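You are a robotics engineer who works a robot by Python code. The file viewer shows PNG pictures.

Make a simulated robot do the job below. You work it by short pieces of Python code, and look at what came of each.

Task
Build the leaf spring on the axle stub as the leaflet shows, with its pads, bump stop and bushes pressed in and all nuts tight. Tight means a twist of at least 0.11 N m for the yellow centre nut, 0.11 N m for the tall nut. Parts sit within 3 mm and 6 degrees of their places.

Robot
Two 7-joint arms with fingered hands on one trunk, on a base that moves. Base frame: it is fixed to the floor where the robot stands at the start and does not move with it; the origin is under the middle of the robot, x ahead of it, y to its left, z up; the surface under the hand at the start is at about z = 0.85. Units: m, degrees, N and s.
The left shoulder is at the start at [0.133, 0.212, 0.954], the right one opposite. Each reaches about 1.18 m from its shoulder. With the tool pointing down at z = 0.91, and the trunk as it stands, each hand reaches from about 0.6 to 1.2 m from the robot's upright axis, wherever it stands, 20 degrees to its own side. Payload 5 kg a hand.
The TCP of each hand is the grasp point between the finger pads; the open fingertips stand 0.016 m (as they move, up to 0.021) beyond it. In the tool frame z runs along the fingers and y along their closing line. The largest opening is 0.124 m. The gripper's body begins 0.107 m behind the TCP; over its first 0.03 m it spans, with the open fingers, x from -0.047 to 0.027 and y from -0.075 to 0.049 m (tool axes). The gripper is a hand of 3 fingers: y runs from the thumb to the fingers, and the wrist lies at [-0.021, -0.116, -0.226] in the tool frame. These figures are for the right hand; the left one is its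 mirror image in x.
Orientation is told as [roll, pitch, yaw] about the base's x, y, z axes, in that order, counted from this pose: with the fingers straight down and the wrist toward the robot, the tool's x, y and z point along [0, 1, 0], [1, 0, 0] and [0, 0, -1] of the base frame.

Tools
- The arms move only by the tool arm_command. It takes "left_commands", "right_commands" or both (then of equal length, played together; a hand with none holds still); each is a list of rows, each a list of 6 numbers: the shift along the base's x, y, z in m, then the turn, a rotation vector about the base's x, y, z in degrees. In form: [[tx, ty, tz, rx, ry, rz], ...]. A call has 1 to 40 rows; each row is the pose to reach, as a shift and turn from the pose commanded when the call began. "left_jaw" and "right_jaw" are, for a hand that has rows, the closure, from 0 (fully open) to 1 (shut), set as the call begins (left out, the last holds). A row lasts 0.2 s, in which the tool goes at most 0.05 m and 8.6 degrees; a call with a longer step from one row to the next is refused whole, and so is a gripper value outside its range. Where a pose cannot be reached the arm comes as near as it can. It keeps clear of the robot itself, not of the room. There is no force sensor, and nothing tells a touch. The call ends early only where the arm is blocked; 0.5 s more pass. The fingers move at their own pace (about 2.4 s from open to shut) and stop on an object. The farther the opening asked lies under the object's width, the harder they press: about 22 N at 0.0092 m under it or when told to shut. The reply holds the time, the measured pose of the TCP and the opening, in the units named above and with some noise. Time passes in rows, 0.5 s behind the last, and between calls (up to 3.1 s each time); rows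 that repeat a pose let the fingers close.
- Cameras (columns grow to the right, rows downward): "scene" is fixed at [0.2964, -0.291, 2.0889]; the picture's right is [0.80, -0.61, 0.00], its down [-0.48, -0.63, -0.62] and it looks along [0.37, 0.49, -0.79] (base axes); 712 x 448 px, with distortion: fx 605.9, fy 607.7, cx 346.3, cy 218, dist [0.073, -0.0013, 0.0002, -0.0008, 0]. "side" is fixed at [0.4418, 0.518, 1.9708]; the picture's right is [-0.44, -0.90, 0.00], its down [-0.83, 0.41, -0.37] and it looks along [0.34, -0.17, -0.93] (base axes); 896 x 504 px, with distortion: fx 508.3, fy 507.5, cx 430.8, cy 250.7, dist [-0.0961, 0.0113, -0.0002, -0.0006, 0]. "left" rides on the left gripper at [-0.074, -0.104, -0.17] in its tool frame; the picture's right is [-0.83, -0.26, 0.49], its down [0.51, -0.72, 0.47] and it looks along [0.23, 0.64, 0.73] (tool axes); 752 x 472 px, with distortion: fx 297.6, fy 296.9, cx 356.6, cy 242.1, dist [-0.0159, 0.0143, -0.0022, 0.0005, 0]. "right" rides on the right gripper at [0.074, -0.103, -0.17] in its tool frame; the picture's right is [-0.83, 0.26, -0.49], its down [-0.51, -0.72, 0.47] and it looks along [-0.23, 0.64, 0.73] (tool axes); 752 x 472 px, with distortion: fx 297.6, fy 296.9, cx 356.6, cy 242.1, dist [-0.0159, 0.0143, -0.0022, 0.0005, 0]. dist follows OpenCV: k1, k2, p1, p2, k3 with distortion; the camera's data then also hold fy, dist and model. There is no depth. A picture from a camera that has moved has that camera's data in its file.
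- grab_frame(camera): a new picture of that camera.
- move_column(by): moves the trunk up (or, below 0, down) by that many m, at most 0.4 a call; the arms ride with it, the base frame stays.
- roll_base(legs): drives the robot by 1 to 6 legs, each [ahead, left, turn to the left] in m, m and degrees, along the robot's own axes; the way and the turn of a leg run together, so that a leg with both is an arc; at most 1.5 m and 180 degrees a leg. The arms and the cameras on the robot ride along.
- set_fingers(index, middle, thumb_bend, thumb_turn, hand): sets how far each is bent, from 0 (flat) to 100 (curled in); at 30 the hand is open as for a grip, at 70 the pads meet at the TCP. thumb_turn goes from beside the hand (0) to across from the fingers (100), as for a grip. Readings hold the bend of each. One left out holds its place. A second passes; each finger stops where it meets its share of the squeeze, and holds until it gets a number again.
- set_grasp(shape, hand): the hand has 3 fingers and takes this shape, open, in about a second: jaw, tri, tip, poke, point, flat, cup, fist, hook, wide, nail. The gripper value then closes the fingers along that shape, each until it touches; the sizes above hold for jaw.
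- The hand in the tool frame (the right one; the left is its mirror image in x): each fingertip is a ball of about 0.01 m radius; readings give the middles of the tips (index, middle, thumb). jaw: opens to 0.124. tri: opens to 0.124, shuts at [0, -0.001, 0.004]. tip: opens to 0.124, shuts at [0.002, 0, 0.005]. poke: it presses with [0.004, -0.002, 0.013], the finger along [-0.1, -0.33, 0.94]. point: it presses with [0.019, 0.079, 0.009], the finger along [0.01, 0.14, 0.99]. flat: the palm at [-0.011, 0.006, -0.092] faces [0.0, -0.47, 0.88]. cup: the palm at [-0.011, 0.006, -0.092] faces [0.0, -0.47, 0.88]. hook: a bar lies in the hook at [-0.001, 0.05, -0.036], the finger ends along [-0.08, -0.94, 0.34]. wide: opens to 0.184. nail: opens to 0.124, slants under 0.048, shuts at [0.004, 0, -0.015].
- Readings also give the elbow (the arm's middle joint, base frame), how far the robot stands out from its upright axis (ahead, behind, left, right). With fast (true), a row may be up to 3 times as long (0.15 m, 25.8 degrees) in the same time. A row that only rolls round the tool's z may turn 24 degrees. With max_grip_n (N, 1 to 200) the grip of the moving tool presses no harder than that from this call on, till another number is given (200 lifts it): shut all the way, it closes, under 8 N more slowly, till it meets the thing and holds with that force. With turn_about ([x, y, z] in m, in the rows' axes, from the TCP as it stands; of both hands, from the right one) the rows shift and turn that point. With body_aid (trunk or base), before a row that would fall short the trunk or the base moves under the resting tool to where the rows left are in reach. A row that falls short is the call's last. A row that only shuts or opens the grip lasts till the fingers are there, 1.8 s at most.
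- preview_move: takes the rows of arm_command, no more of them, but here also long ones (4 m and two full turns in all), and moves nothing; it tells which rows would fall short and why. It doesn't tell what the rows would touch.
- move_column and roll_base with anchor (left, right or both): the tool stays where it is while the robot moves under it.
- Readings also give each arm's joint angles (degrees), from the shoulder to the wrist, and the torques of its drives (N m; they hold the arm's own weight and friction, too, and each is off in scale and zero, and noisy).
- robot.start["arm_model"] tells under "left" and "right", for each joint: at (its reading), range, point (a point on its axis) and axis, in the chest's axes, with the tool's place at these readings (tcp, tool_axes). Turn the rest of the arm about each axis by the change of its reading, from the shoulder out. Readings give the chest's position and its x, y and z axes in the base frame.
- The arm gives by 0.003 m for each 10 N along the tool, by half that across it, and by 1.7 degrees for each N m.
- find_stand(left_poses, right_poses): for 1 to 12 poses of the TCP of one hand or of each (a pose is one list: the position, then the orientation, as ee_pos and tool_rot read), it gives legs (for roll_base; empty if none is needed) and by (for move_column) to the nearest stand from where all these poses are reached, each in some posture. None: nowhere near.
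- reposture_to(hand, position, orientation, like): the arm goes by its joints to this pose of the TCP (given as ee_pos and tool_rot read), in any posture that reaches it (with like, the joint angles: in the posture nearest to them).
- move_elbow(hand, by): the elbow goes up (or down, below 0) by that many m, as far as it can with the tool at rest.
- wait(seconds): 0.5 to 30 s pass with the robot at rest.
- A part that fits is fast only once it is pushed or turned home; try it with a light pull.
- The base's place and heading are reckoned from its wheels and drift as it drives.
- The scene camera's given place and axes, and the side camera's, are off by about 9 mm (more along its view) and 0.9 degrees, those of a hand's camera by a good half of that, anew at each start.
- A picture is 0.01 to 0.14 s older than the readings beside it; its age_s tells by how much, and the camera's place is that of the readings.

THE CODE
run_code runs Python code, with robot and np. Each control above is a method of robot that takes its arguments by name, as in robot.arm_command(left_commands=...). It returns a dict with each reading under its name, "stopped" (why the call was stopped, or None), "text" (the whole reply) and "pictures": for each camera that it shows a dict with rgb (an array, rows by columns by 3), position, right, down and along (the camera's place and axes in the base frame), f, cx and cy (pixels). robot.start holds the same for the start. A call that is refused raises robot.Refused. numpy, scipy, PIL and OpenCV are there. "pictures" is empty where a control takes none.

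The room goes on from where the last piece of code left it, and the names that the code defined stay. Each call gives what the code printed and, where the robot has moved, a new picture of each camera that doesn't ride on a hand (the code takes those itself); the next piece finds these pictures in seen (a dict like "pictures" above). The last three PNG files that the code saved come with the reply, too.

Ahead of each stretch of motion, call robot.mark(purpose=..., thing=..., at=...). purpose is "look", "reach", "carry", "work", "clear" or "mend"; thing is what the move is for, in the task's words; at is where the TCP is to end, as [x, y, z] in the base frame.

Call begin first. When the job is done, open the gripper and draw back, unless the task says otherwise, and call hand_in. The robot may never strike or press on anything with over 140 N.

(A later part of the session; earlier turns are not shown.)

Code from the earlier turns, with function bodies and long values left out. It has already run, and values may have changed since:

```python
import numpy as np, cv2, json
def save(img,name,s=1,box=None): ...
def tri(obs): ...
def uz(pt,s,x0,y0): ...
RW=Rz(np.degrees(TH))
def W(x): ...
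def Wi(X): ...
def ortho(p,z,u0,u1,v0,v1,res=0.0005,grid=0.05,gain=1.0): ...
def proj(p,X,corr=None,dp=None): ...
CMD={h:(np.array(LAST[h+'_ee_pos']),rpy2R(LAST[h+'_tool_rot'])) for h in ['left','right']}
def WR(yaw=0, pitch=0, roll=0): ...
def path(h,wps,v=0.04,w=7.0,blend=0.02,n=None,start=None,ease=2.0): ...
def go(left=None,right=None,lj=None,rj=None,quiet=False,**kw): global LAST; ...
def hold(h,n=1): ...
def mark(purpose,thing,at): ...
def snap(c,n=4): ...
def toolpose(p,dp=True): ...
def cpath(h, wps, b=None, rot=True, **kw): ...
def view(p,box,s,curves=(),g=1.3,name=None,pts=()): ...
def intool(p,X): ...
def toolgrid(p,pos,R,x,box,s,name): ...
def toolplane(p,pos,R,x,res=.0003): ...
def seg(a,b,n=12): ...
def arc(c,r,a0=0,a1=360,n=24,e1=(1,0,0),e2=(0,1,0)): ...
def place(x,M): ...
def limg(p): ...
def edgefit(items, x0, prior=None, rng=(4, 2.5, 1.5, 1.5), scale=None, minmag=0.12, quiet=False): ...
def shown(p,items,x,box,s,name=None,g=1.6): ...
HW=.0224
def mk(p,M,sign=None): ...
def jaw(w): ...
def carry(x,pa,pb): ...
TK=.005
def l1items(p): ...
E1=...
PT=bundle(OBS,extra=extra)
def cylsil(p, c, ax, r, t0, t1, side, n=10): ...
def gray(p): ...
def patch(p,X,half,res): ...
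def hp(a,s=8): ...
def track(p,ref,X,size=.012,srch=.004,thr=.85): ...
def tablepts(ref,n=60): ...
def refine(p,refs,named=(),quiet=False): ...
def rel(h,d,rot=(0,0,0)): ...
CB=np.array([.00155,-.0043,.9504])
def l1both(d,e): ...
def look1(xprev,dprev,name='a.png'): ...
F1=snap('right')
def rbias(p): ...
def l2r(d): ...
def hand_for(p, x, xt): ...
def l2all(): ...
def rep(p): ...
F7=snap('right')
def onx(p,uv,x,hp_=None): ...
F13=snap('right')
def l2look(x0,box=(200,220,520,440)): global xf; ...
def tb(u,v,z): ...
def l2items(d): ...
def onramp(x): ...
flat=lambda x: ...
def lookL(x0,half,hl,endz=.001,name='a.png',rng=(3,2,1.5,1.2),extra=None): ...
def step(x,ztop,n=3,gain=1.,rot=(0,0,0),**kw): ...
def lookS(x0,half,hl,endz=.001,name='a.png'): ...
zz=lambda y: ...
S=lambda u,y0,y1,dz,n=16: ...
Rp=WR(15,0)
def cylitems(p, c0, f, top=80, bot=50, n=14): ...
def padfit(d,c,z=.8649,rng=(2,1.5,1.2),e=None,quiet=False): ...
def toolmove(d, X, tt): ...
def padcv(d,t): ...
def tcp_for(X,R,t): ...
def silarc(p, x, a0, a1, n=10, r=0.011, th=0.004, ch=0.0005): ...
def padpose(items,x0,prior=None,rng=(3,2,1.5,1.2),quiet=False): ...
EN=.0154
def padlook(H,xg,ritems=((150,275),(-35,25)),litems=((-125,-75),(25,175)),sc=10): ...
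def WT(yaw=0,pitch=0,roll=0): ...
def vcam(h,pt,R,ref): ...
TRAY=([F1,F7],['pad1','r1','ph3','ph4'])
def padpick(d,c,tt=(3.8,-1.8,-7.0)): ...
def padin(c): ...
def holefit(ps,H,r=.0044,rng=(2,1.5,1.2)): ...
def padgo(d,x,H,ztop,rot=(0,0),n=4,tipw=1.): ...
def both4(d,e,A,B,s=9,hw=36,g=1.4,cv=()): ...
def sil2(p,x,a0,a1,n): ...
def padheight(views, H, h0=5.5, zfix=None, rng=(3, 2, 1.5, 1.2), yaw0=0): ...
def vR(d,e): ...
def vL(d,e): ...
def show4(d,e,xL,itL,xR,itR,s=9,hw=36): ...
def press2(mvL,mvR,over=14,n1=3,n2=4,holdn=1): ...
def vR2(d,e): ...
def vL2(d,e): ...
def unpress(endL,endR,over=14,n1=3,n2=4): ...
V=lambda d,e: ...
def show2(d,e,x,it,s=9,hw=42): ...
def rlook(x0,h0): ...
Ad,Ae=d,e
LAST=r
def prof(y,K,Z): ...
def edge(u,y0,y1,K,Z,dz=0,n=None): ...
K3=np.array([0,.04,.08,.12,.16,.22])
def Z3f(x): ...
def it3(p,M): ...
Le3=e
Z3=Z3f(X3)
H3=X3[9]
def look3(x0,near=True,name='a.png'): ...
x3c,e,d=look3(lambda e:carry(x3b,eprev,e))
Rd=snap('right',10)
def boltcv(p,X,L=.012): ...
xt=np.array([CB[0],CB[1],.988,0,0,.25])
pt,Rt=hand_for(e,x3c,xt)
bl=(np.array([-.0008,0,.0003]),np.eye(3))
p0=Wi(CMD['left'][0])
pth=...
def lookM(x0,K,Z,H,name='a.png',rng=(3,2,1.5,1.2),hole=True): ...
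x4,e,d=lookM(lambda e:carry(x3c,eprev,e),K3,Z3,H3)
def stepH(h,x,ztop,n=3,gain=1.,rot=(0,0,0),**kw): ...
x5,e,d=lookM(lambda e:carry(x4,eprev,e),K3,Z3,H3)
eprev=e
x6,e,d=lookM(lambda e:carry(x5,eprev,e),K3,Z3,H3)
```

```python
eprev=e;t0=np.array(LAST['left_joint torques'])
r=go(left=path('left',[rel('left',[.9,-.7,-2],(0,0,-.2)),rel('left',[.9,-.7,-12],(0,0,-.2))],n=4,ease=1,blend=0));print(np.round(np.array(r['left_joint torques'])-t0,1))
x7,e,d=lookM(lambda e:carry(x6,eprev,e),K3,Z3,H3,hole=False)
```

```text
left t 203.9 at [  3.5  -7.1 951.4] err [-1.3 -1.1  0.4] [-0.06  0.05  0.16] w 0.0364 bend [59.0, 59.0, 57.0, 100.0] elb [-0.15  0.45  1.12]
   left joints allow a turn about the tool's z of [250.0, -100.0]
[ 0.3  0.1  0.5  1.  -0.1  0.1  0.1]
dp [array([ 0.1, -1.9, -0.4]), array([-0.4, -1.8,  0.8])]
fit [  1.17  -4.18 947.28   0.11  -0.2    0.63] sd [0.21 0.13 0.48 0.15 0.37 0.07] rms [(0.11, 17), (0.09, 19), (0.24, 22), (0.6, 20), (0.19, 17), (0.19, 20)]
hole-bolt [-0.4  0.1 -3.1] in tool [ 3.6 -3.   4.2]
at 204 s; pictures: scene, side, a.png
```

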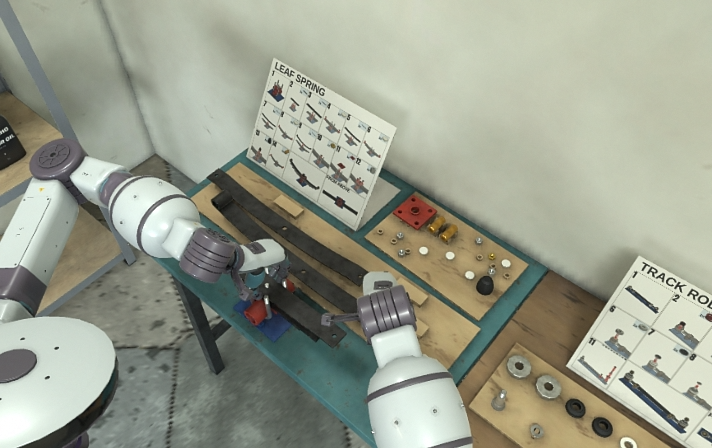

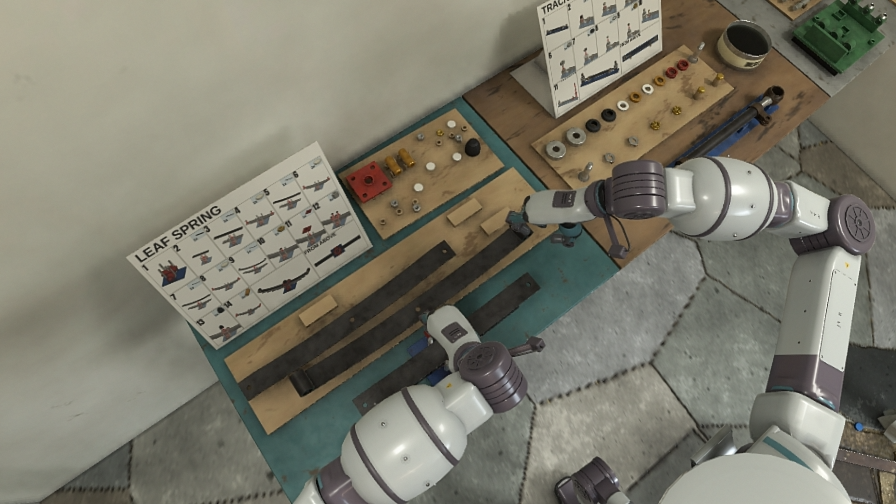

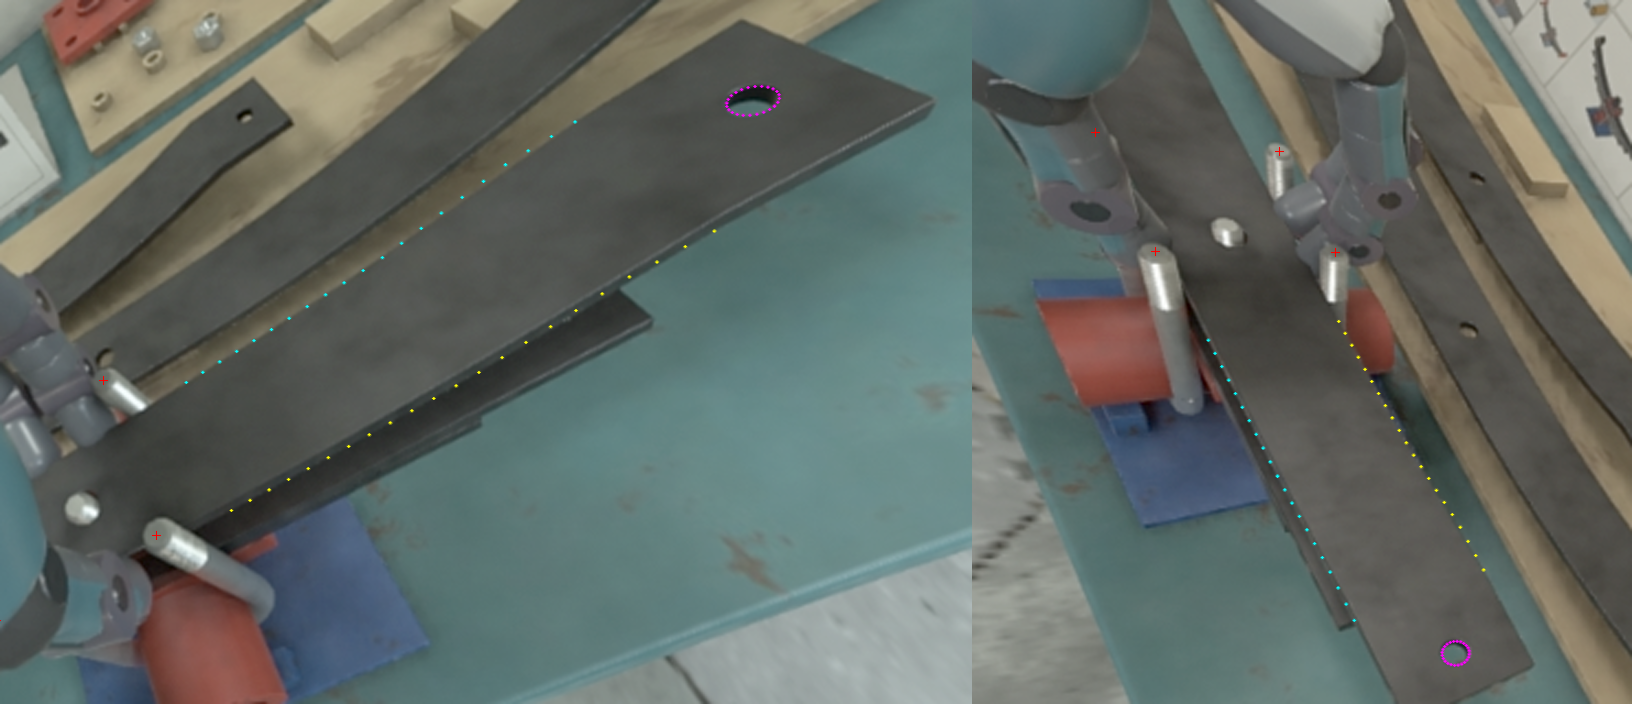

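```python
eprev=e;t0=np.array(LAST['left_joint torques'])
r=go(left=path('left',[rel('left',[.2,0,-23.5],(0,0,-.3))],n=5,ease=1.5));print(np.round(np.array(r['left_joint torques'])-t0,1))
x8,e,d=lookM(lambda e:carry(x7,eprev,e),K3,Z3,H3,hole=False)
```

```text
left t 205.2 at [  3.5  -6.8 932.9] err [-1.4 -0.8  5.4] [ 0.04 -0.15 -0.04] w 0.0364 bend [59.0, 59.0, 57.0, 100.0] elb [-0.15  0.45  1.12]
   left joints allow a turn about the tool's z of [250.0, -100.0]
[-4.3  0.7 -3.3 -0.6  0.7 -0.3 -0.2]
dp [array([-0.6, -1.4, -0.8]), array([-0.9, -2.1,  0.8])]
fit [  2.47  -4.31 932.1    1.6    5.73  -0.35] sd [0.23 0.12 0.55 0.16 0.35 0.08] rms [(0.49, 19), (0.12, 19), (0.21, 20), (0.22, 21), (0.27, 19), (0.28, 22)]
hole-bolt [  0.9  -0.  -18.3] in tool [ 3.7 -1.9 -0.2]
at 205 s; pictures: scene, side, a.png
```

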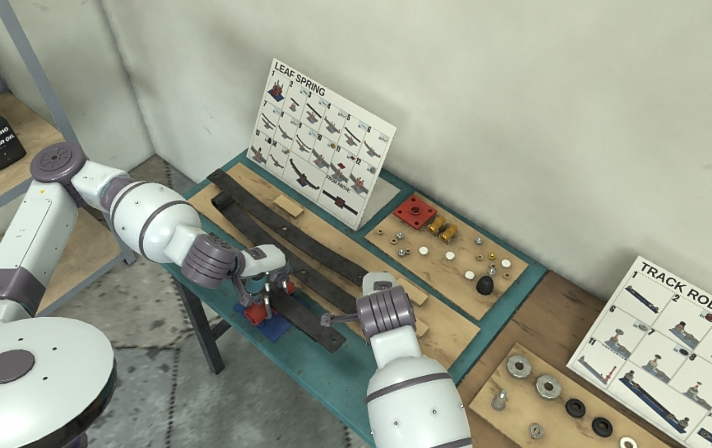

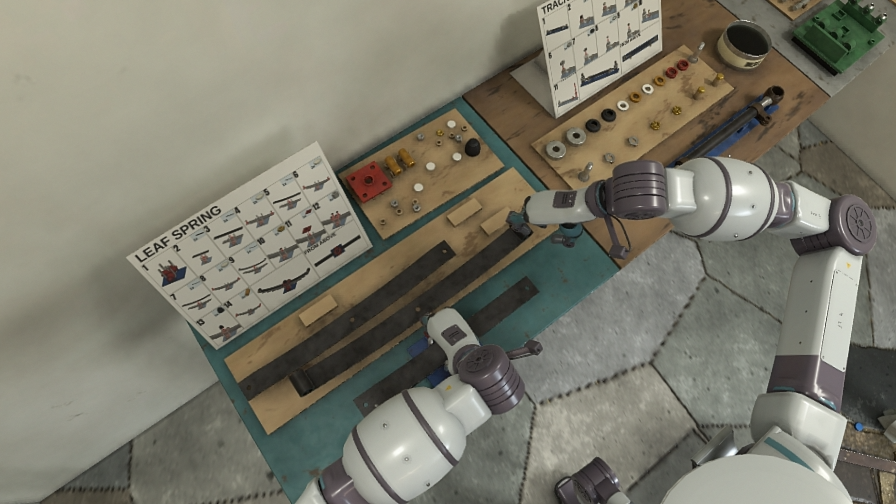

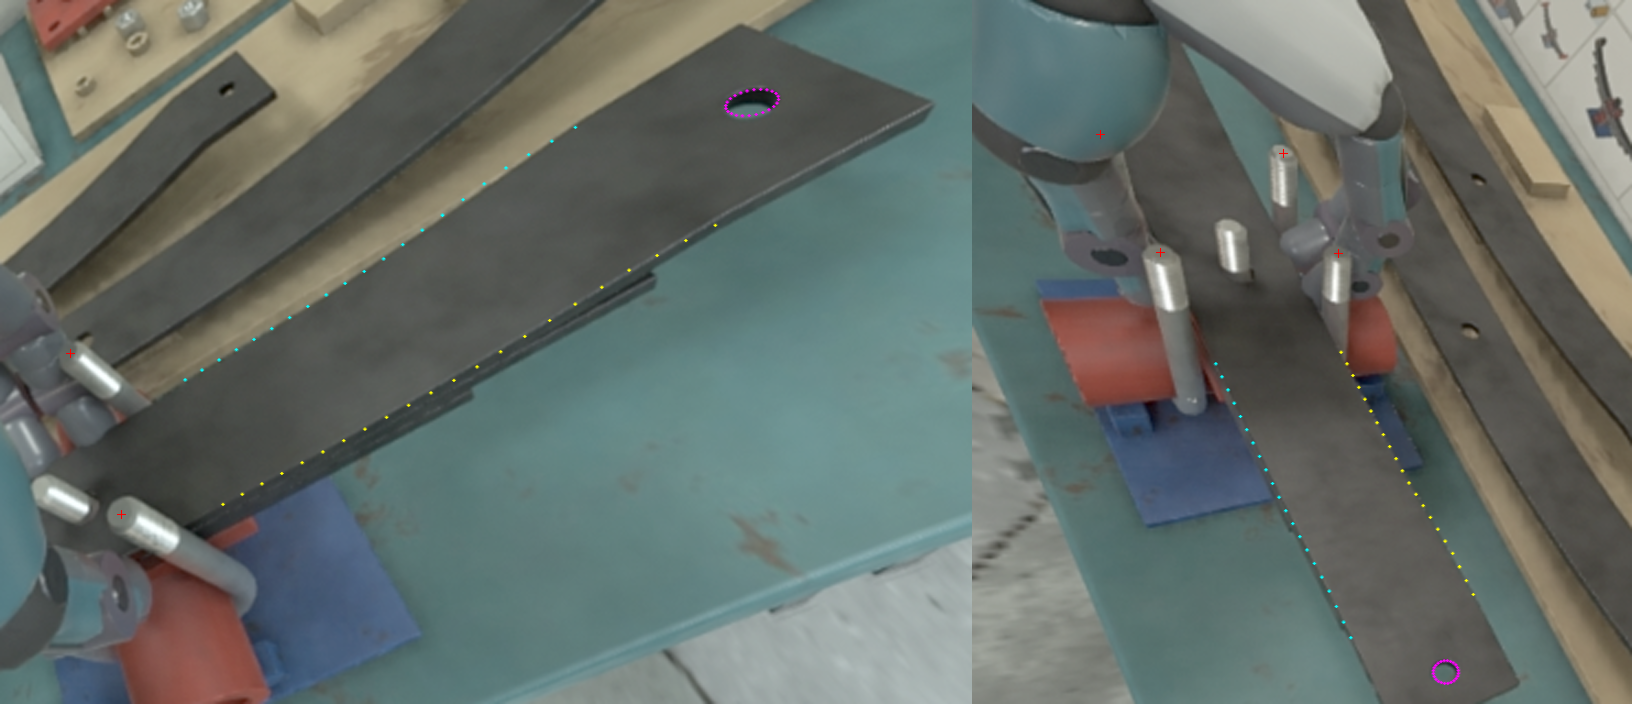

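```python
mark('clear','third leaf',[.06,.385,1.025])
r=go(left=path('left',[rel('left',[0,0,2.5],(0,0,.2))],n=1),quiet=True)
r=go(left=hold('left',1),lj=jaw(.058),quiet=True)
P1=np.array([.3677,-.1852,.8649]);tt=np.array([.0038,.0002,-.0038])
p0=Wi(CMD['left'][0])
pl=path('left',[(p0+[0,0,.065],None),(p0+[.005,.03,.09],None),(np.array([.06,.385,1.025])-bl[0],WR(-35,0))],v=.04,blend=.02,ease=2)
pt=tcp_for(P1+[0,0,.025],Rp,tt);mark('reach','white pad',pt-[0,0,.025])
b=(np.array([-.0018,-.0018,.0008]),np.eye(3))
pr=cpath('right',[([.28,-.21,.99],Rp),(pt+[-.01,-.003,.04],Rp),(pt,Rp)],b=b,n=len(pl),blend=.03,ease=2.5)
r=go(left=pl,right=pr,rj=jaw(.033))
e=snap('left',8);refine(e,[E1,Ae],['uNL'])
it=[mk(e,edge(HW,.06,.215,K3,Z3)),mk(e,edge(-HW,.17,.215,K3,Z3,-TK)),mk(e,arc([0,H3,Z3[-1]],.0044)),mk(e,arc([0,-H3,Z3[-1]],.0044)),mk(e,edge(HW,-.21,-.08,K3,Z3)),mk(e,seg([-HW+.002,H3+EN,Z3[-1]-TK],[HW-.002,H3+EN,Z3[-1]-TK]))]
XL3=edgefit(it,np.r_[CB[:2],.9253,0,0,.2],prior=lambda x:[(x[0]-CB[0])/.001,(x[1]-CB[1])/.001,x[4]/1]*8,rng=(4,3,2,1.5,1.2))
print(Wi(place(XL3,[0,H3,Z3[-1]]))*1000,Wi(place(XL3,[0,-H3,Z3[-1]]))*1000)
save(view(e,(400,0,752,330),3.2,[i[1](XL3) for i in it],g=1.6),'b.png')
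d=snap('right',6);refine(d,*TRAY);c1,cv=padfit(d,P1);print(intool(d,W(c1))*1000);save(view(d,(240,200,420,380),5,cv,g=1.4),'a.png')
```

```text
left t 210.8 at [  60.2  381.  1026.1] err [-0.6 -4.   1.4] [-0.11 -0.16 -0.06] w 0.0578 bend [51.0, 51.0, 52.0, 100.0] elb [-0.41  0.62  1.12]
right t 210.8 at [ 368.3 -188.9  887. ] err [-2.  -1.8  1.7] [-0.07 -0.12 -0.06] w 0.0328 bend [71.0, 93.0, 50.0, 100.0] elb [-0.1  -0.49  1.09]
   left joints allow a turn about the tool's z of [160.0, -180.0]
   right joints allow a turn about the tool's z of [110.0, -70.0]
left refined n 22 dp [-0.1  1.4  0.1] [ 0.   -0.03 -0.12] med res 0.08
fit [  1.59  -4.27 929.82  -0.4    0.01  -0.27] sd [0.34 0.32 1.16 0.34 0.32 0.1 ] rms [(0.11, 23), (0.08, 7), (0.19, 24), (None, 0), (None, 0), (0.1, 12)]
[  2.5546 201.4858 938.7322] [   0.6319 -209.8902  941.5922]
right refined n 3 dp [ 0.8 -0.9 -0.4] [-0.02 -0.01 -0.07] med res 0.4
fit [ 367.83 -185.7 ] sd [0.09 0.14] rms [(0.1, 16), (0.32, 10)]
[ 4.0636 -0.4444 22.7198]
at 211 s; pictures: scene, side, b.png, a.png
```

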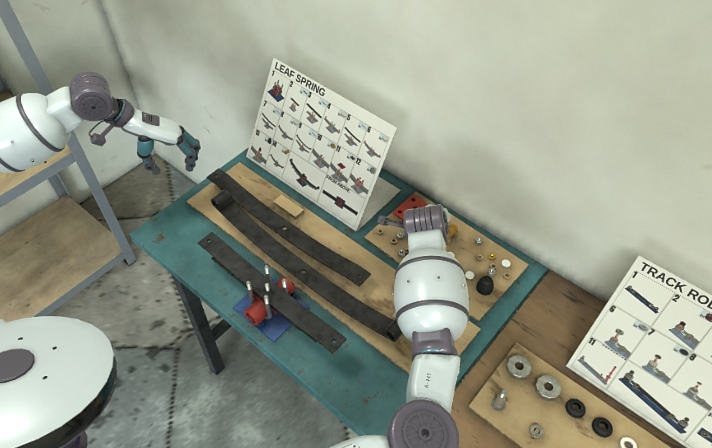

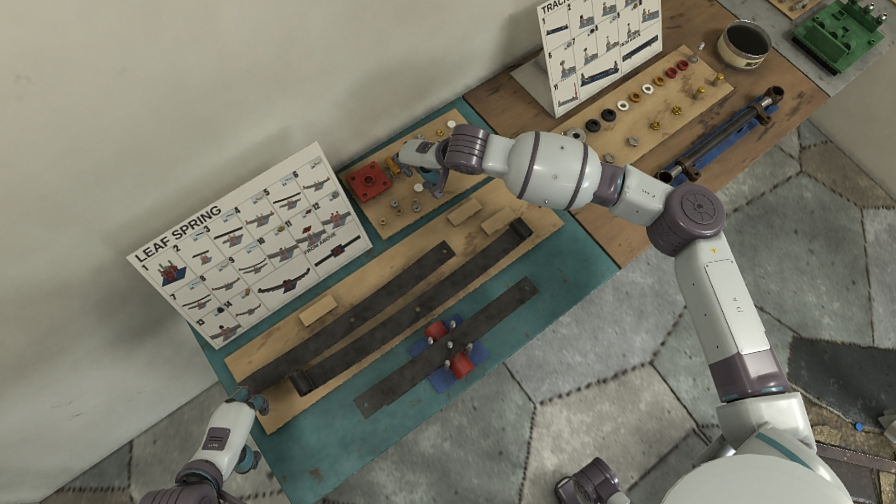

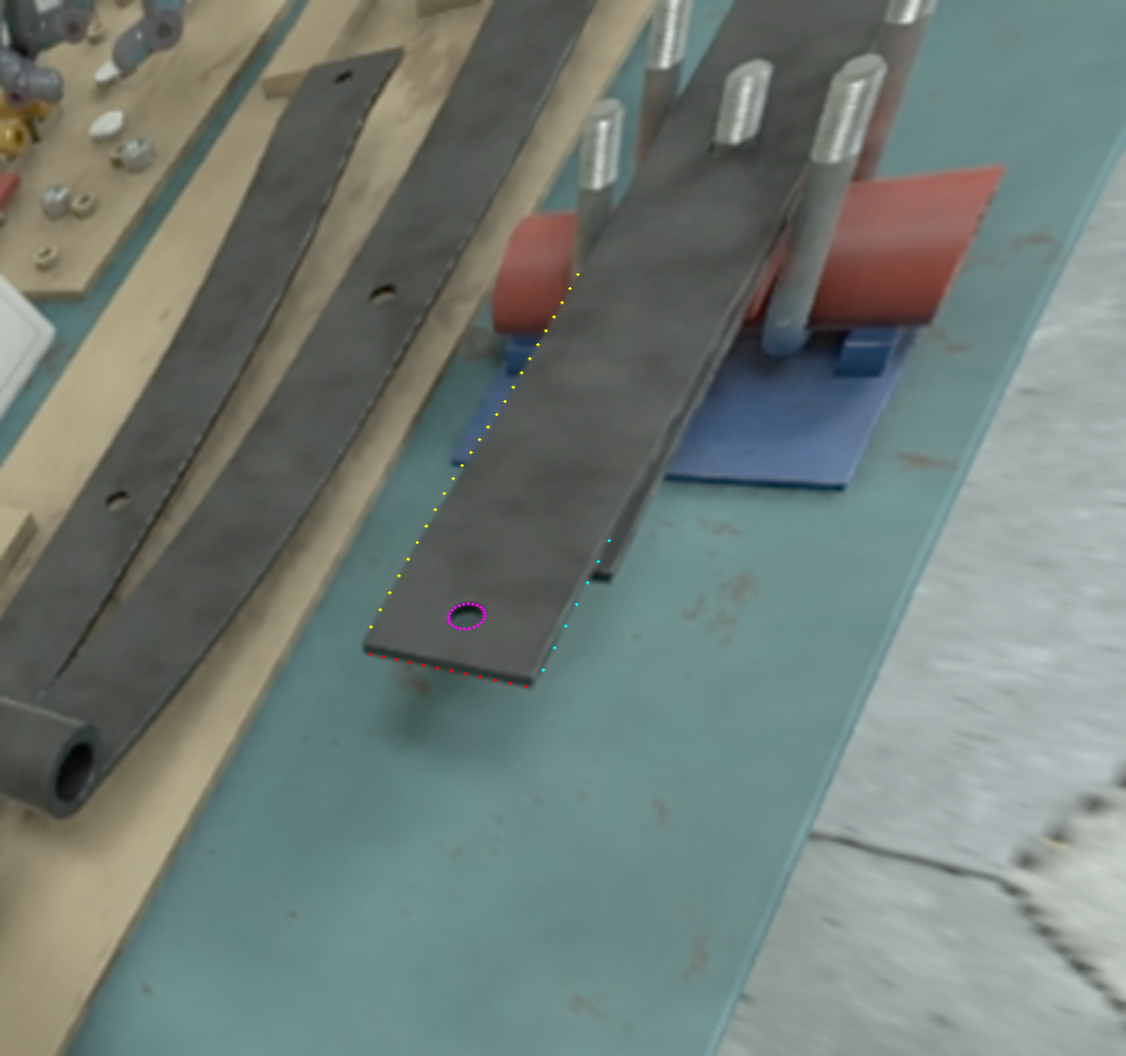

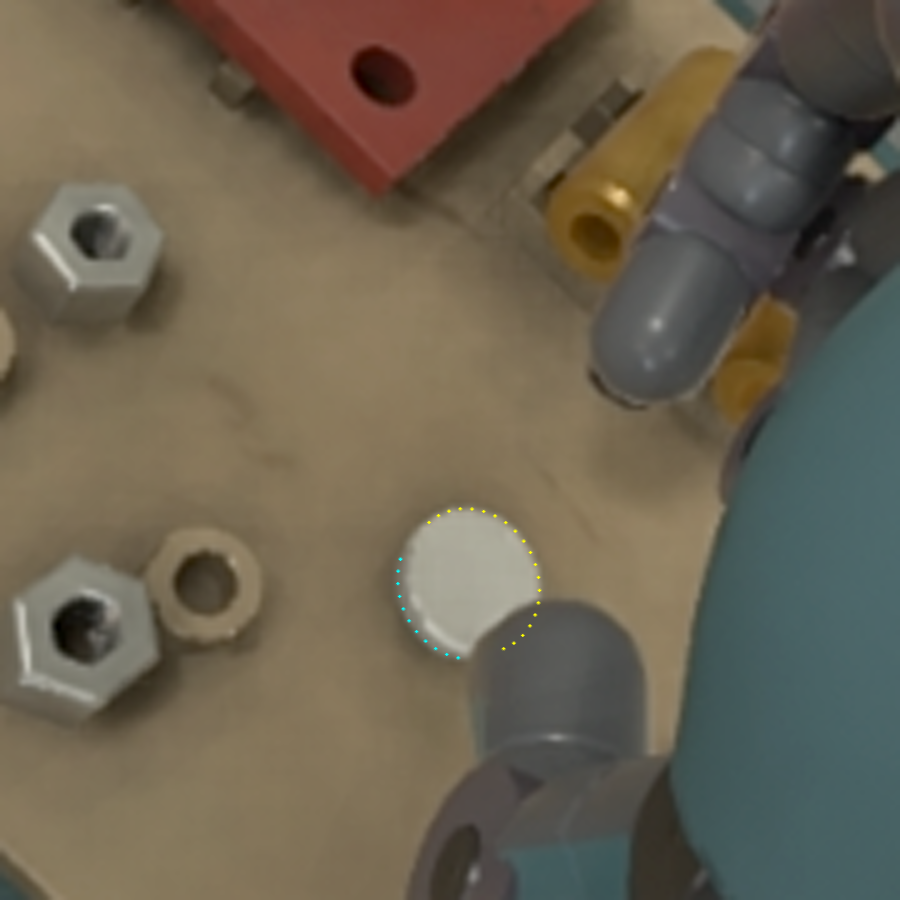

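```python
T1=d
save(ortho(d,.872,.30,.50,-.30,-.05,.00025,.02,1.3),'a.png');save(ortho(F1,.872,.30,.50,-.30,-.05,.00025,.02,1.3),'b.png')
print({n:np.round(Wi(PT[n])*1000,1) for n in ['bA','bB','tA','tB','tC','h1']})
```

```text
{'bA': array([ 80.4, 406.4, 854. ]), 'bB': array([  82.7, -414.7,  854. ]), 'tA': array([306.2, -39.6, 854.1]), 'tB': array([ 294.5, -400.6,  854. ]), 'tC': array([ 510.1, -407.1,  854. ]), 'h1': array([  1.1,  -2.5, 989. ])}
at 211 s; pictures: a.png, b.png
```

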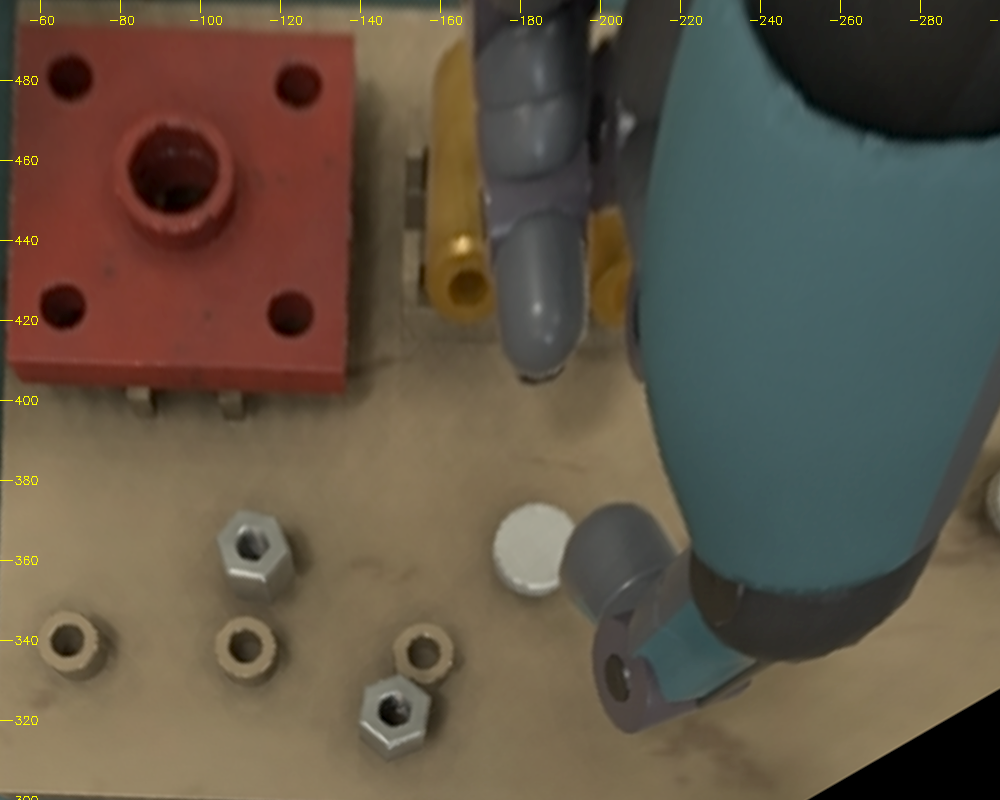

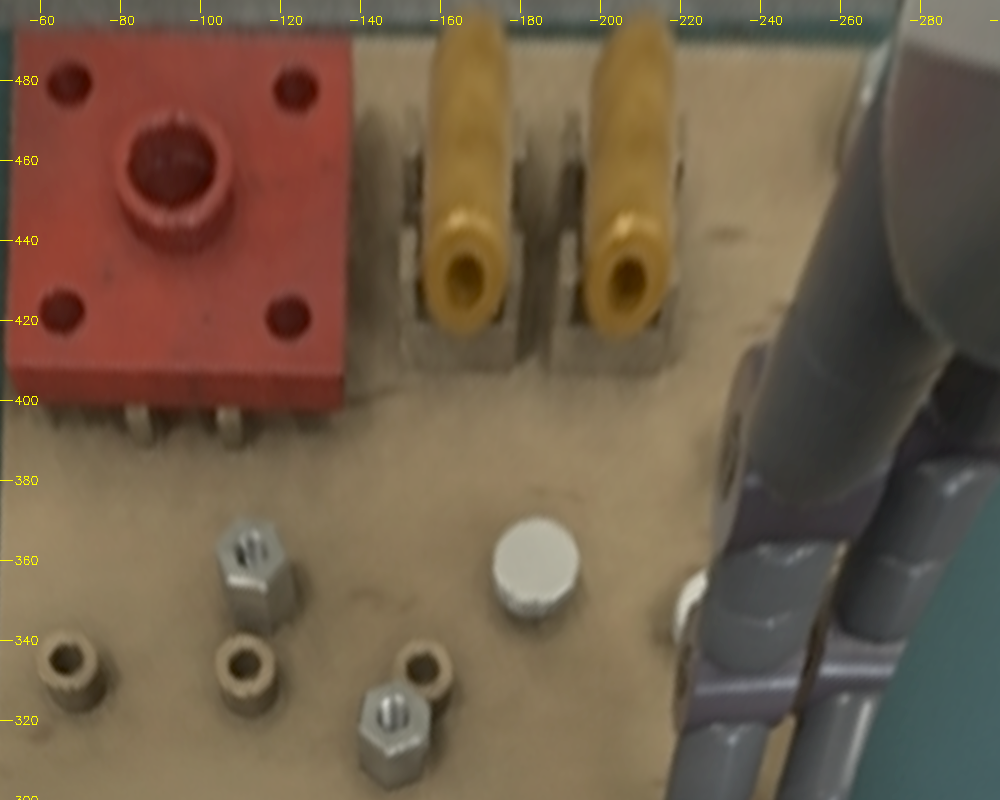

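```python
def disc(p,f,r,a0=0,a1=360,n=20): return (p,lambda x:W(arc(f(x),r(x) if callable(r) else r,a0,a1,n,e1=(0,1,0),e2=(0,0,1))))
ims=[]
for p in (F1,F13,T1,E1,Ae,Le3):
    c=proj(p,W([.44,-.185,.875]));im=view(p,(round(c[0])-45,round(c[1])-40,round(c[0])+45,round(c[1])+40),5,g=1.3);o=np.zeros((400,450,3),np.uint8);o[:min(400,im.shape[0]),:min(450,im.shape[1])]=im[:400,:450];ims.append(o);print(np.round(c)-[45,40])
save(np.vstack([np.hstack(ims[:3]),np.hstack(ims[3:])]),'a.png')
```

```text
[313. 115.]
[289. 147.]
[337. 212.]
[321.  34.]
[316. 116.]
[590. -56.]
at 211 s; pictures: a.png
```

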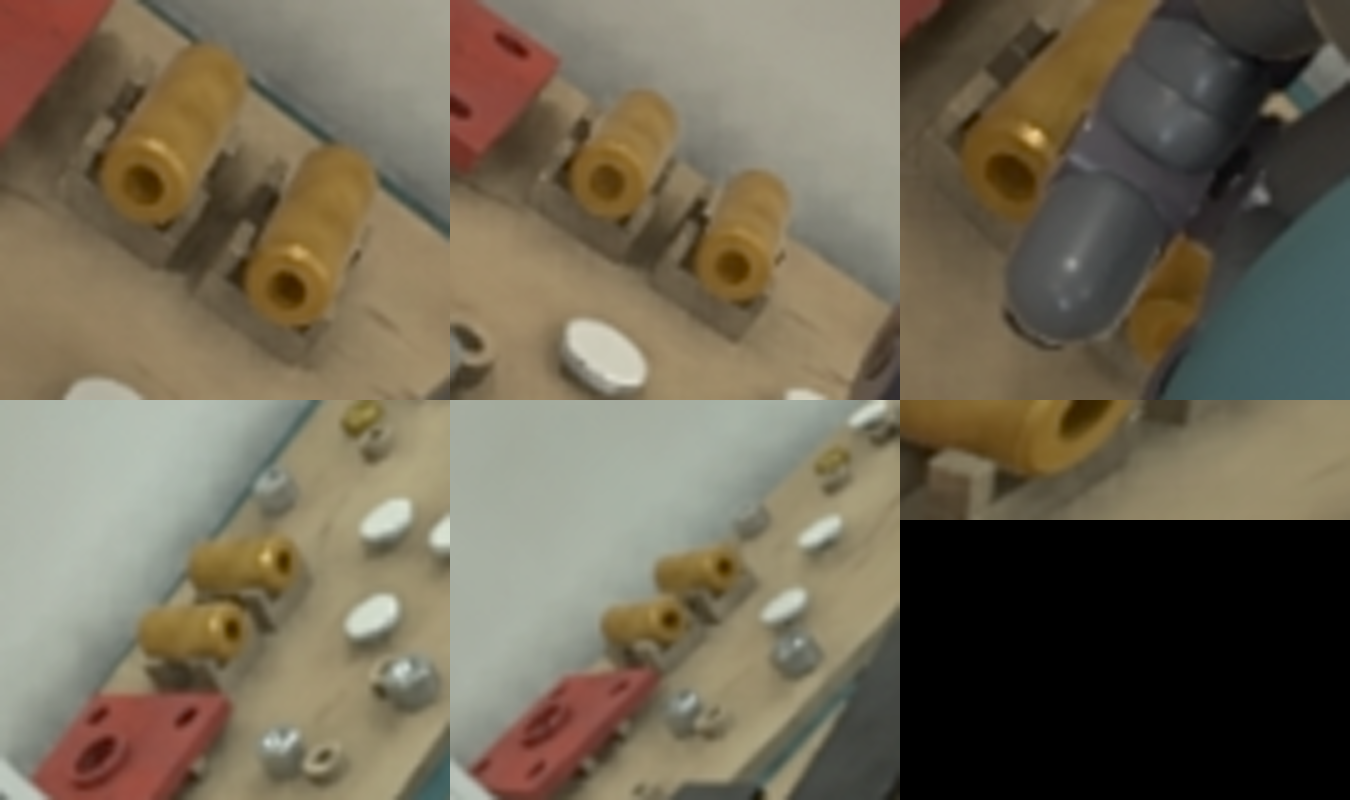

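```python
B1=Wi(tri([(F1,uz((142,184),5,313,115)),(F13,uz((605-450,183),5,289,147)),(T1,uz((1011-900,177),5,337,212)),(E1,uz((232,628-400),5,321,34)),(Ae,uz((670-450,620-400),5,316,116))]))
B2=Wi(tri([(F1,uz((287,289),5,313,115)),(F13,uz((733-450,267),5,289,147)),(E1,uz((283,563-400),5,321,34)),(Ae,uz((724-450,567-400),5,316,116))]))
print(B1*1000,B2*1000)
for B in(B1,B2):
    x=edgefit([disc(p,lambda x:x[:3],lambda x:x[3]) for p in(F1,F13,E1,Ae)],np.r_[B,.0048],rng=(1.5,1.2),scale=[1e-3]*4)
```

```text
[ 423.0333 -165.8389  876.8378] [ 422.4872 -205.4546  876.5058]
fit [ 423.35 -165.69  876.34    4.52] sd [0.45 0.14 0.29 0.09] rms [(0.19, 20), (0.15, 20), (0.11, 20), (0.3, 20)]
fit [ 421.73 -205.28  876.87    4.28] sd [0.49 0.18 0.31 0.1 ] rms [(0.22, 20), (0.09, 20), (0.2, 20), (0.23, 20)]
at 211 s; pictures: none, as the robot has not moved
```

```python
def caps(pts,r,n=6): return [(q,r) for a,b_ in zip(pts[:-1],pts[1:]) for q in seg(a,b_,n)]
def nailmodel(w=.033):
    y=w/2+.010
    return caps([[.0035,y,-.0145],[.005,y+.021,-.0145],[.006,y+.037,-.035],[.008,y+.028,-.075]],.0105)+caps([[.003,-y,-.015],[.002,-y-.023,-.034]],.0115)+caps([[.002,-y-.023,-.034],[0,-y-.02,-.075]],.015)+caps([[-.014,0,-.055],[-.016,.03,-.04],[-.017,.055,-.05]],.0105)
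def sd_cyl(P,c,r,z0,z1):
    q=np.c_[np.hypot(*(P[:,:2]-c).T)-r,np.maximum(z0-P[:,2],P[:,2]-z1)];return np.linalg.norm(np.maximum(q,0),axis=1)+np.minimum(q.max(1),0)
def sd_box(P,lo,hi):
    q=np.maximum(np.array(lo)-P,P-np.array(hi));return np.linalg.norm(np.maximum(q,0),axis=1)+np.minimum(q.max(1),0)
def sd_bush(P,B): return sd_cyl(P[:,[1,2,0]],B[1:],.0105,B[0],B[0]+.046)
OB={'bush1':lambda P:sd_bush(P,B1),'bush2':lambda P:sd_bush(P,B2),'cr1':lambda P:sd_box(P,[.424,-.181,.85],[.47,-.150,.874]),'cr2':lambda P:sd_box(P,[.423,-.221,.85],[.47,-.19,.874]),'plate':lambda P:sd_box(P,[.408,-.138,.85],[.492,-.053,.8715]),
    'n1':lambda P:sd_cyl(P,[.365,-.113],.0105,.85,.872),'n2':lambda P:sd_cyl(P,[.323,-.148],.0105,.85,.872),'n3':lambda P:sd_cyl(P,[.483,-.276],.0105,.85,.872),'n4':lambda P:sd_cyl(P,[.422,-.352],.0105,.85,.872),'ny':lambda P:sd_cyl(P,[.467,-.326],.0105,.85,.866),
    'stop':lambda P:sd_cyl(P,[.375,-.360],.02,.85,.897),'pad2':lambda P:sd_cyl(P,[.3986,-.2445],.011,.85,.865),'pad5':lambda P:sd_cyl(P,[.382,-.315],.011,.85,.865),'pad6':lambda P:sd_cyl(P,[.4706,-.364],.011,.85,.865),'pad1':lambda P:sd_cyl(P,[.3677,-.1852],.011,.85,.865)}
def clear(pt,R,model,skip=(),mirror=False):
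    M=np.array([m[0] for m in model])*[-1 if mirror else 1,1,1];rr=np.array([m[1] for m in model]);P=np.array(pt)+M@(RW.T@R).T
    o={k:(f(P)-rr).min() for k,f in OB.items() if k not in skip};k=min(o,key=o.get);return k,round(o[k]*1000,1)
for nm,c in(('pad1',P1),('pad2',[.3986,-.2445,.8649]),('pad5',[.382,-.315,.8649]),('pad6',[.4706,-.364,.8649])):
    print(nm,[(y,*clear(tcp_for(c,WR(y),tt),WR(y),nailmodel(),[nm])) for y in range(-45,76,15)])
```

```text
pad1 [(-45, 'n2', np.float64(5.2)), (-30, 'bush2', np.float64(-5.2)), (-15, 'bush2', np.float64(-8.0)), (0, 'cr1', np.float64(-1.9)), (15, 'bush1', np.float64(-9.2)), (30, 'bush1', np.float64(-2.0)), (45, 'plate', np.float64(3.9)), (60, 'plate', np.float64(7.9)), (75, 'n1', np.float64(7.9))]
pad2 [(-45, 'pad1', np.float64(18.6)), (-30, 'n3', np.float64(18.3)), (-15, 'n3', np.float64(18.2)), (0, 'cr2', np.float64(11.9)), (15, 'cr2', np.float64(-0.3)), (30, 'cr2', np.float64(-8.9)), (45, 'bush2', np.float64(-17.0)), (60, 'bush2', np.float64(-10.7)), (75, 'bush2', np.float64(1.7))]
pad5 [(-45, 'n4', np.float64(-6.9)), (-30, 'n4', np.float64(-5.1)), (-15, 'stop', np.float64(3.2)), (0, 'stop', np.float64(7.5)), (15, 'stop', np.float64(10.2)), (30, 'stop', np.float64(3.1)), (45, 'stop', np.float64(-6.8)), (60, 'stop', np.float64(-16.9)), (75, 'stop', np.float64(-21.4))]
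pad6 [(-45, 'ny', np.float64(6.4)), (-30, 'n4', np.float64(1.8)), (-15, 'n4', np.float64(-0.1)), (0, 'n4', np.float64(2.2)), (15, 'n4', np.float64(7.8)), (30, 'n4', np.float64(15.0)), (45, 'ny', np.float64(11.0)), (60, 'ny', np.float64(4.6)), (75, 'ny', np.float64(-0.6))]
at 211 s; pictures: none, as the robot has not moved
```

```python
R60=WR(60,0)
pt=tcp_for(c1,R60,tt);b=rbias(d);b=(b[0],np.eye(3));print(b[0])
r=go(right=cpath('right',[(pt+[0,0,.028],R60),(pt+[0,0,.010],R60)],b=b,n=8,ease=1,blend=.012))
TRAY=([F1,F7,T1],['r1','r2','ph3','ph4'])
d=snap('right',6);refine(d,*TRAY);c1,cv=padfit(d,P1);print(intool(d,W(c1))*1000,toolpose(d,False)[0][2]);save(view(d,(240,200,420,380),5,cv,g=1.4),'a.png')
```

```text
[-0.001  -0.0024  0.0023]
right t 212.7 at [ 370.9 -185.7  869.1] err [-1.1 -0.3  0.3] [-0.04  0.14  0.04] w 0.0328 bend [71.0, 93.0, 50.0, 100.0] elb [-0.08 -0.45  1.06]
   right joints allow a turn about the tool's z of [160.0, -30.0]
right refined n 6 dp [ 1.3 -1.1 -0.7] [-0.05 -0.02 -0.01] med res 0.3
fit [ 367.51 -185.17] sd [0.08 0.11] rms [(0.18, 19), (0.08, 10)]
[4.6457 0.156  3.9178] 0.8695587101925364
at 213 s; pictures: scene, side, a.png
```

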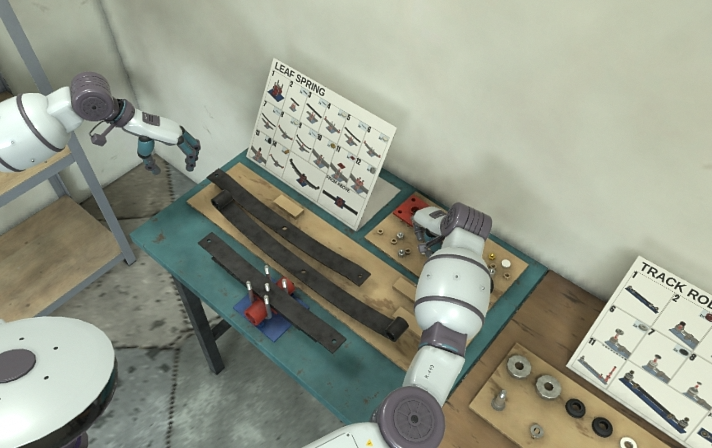

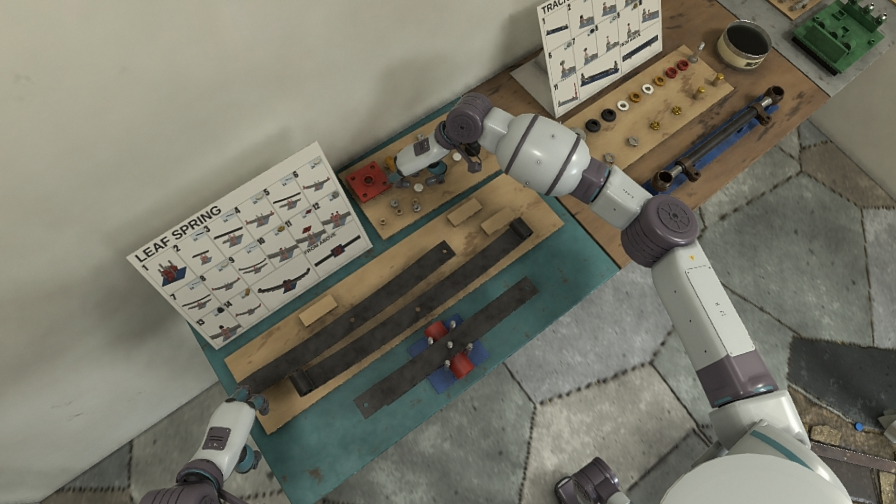

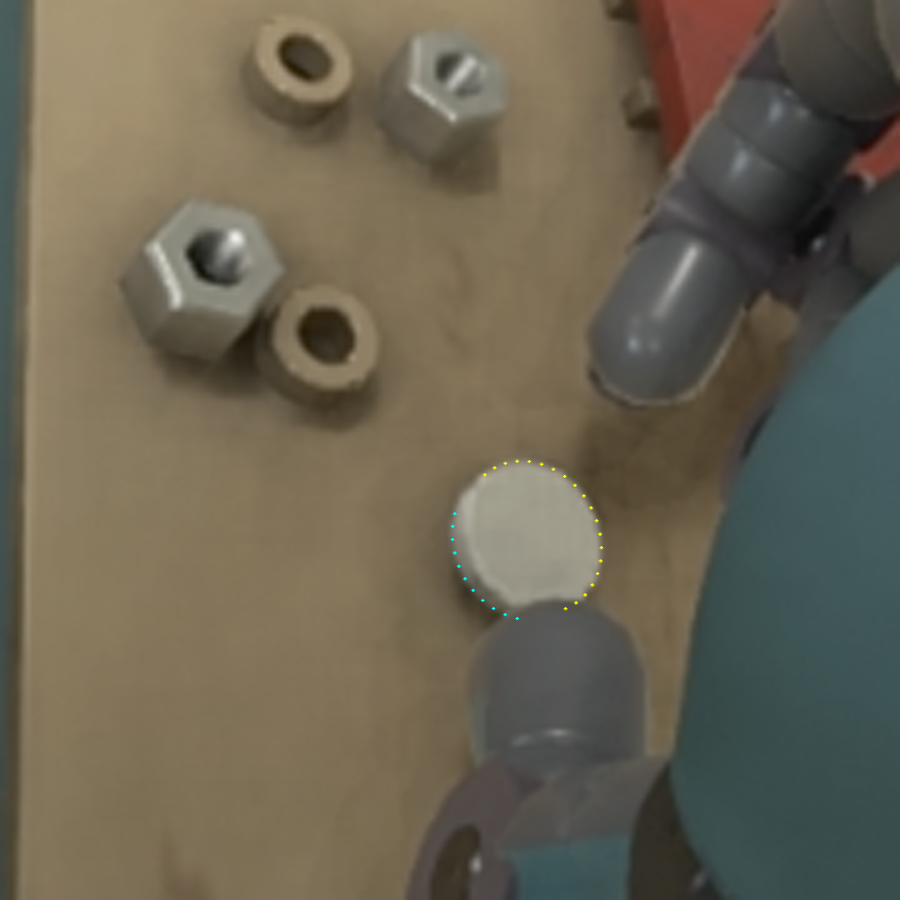

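```python
T2=d
def padgrab(d,c,tgt=(3.8,0,-3.9),N=7):
    for k in range(2):
        mv=toolmove(d,c,tgt);print('mv',np.round(mv,1))
        r=go(right=path('right',[rel('right',mv)],n=2 if k==0 else 1,ease=.5),quiet=True)
        d,c,t,cv=padin(c)
        if abs(t[0]-tgt[0])<1.5 and abs(t[1]-tgt[1])<2.5 and -5.4<t[2]<-2.9: break
    else: return None
    r=go(right=hold('right',1),rj=1.0,max_grip_n=N);print(r['right_fingertips'])
    d0=snap('right',4)
    return d0,t
o=padgrab(d,c1)
if o:
    d0,t=o;mark('carry','white pad',[.004,.2,.94])
    r=go(right=path('right',[rel('right',[0,0,36])],n=5,ease=1))
    d=snap('right',6);tp=np.array([.0036,.0004,-.0034])
    save(np.hstack([view(d0,(325,270,385,340),12,padcv(d0,tp),g=1.4),view(d,(325,270,385,340),12,padcv(d,tp),g=1.4)]),'a.png')
```

```text
mv [-0.6  0.6 -7.8]
refine: no landmarks
fit [ 367.34 -184.96] sd [0.18 0.17] rms [(0.42, 12), (0.67, 8)]
in tool [ 0.6 -0.5 -1.9] TCP z 863.0 863.0
mv [ 2.5 -2.  -2. ]
refine: no landmarks
fit [ 367.97 -182.7 ] sd [0.17 0.13] rms [(0.34, 20), (0.55, 10)]
in tool [ 5.4  3.7 -3.7] TCP z 861.2 861.2
at 214 s; pictures: scene, side
```

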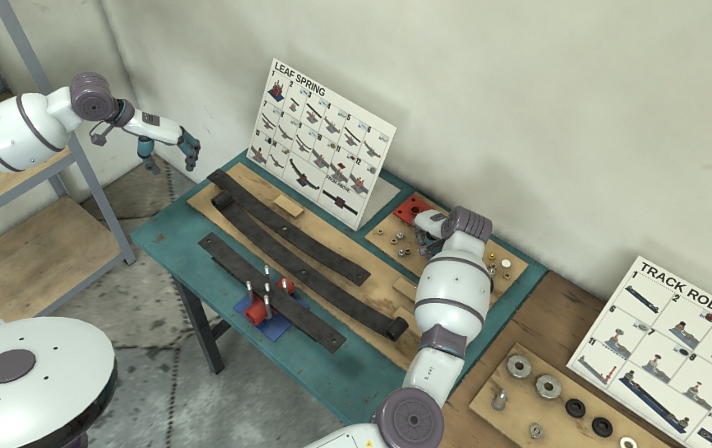

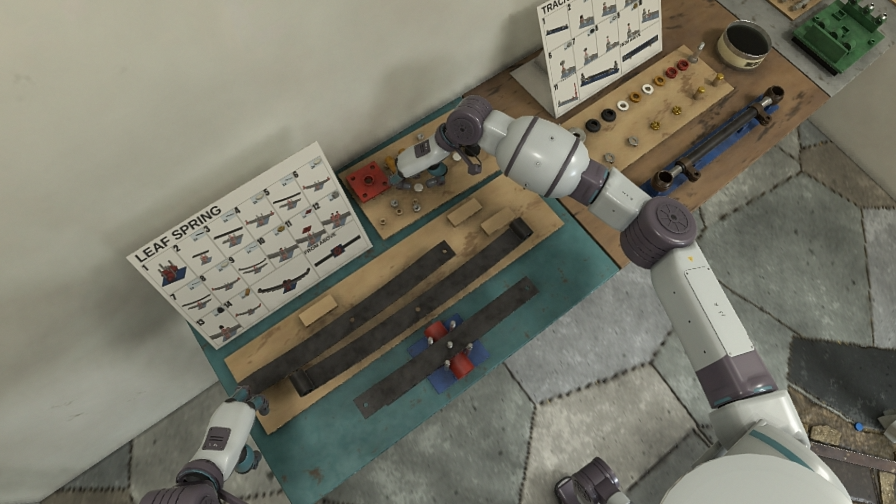

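```python
TRAY=([F1,T1,T2],['r1','r2','r3','ph3','ph4'])
d=snap('right',8);refine(d,*TRAY);c1,cv=padfit(d,P1,rng=(4,3,2,1.5,1.2));print(intool(d,W(c1))*1000,toolpose(d,False)[0][2],rbias(d)[0]*1000);save(view(d,(240,200,420,380),5,cv,g=1.4),'a.png')
```

```text
right refined n 13 dp [ 1.7 -1.3 -3. ] [-0.01  0.06  0.  ] med res 0.37
fit [ 367.51 -185.18] sd [0.09 0.1 ] rms [(0.18, 20), (0.18, 11)]
[ 6.5445  1.6809 -6.8292] 0.8612208357374572 [-1.5636 -3.0377 -0.8747]
at 214 s; pictures: a.png
```

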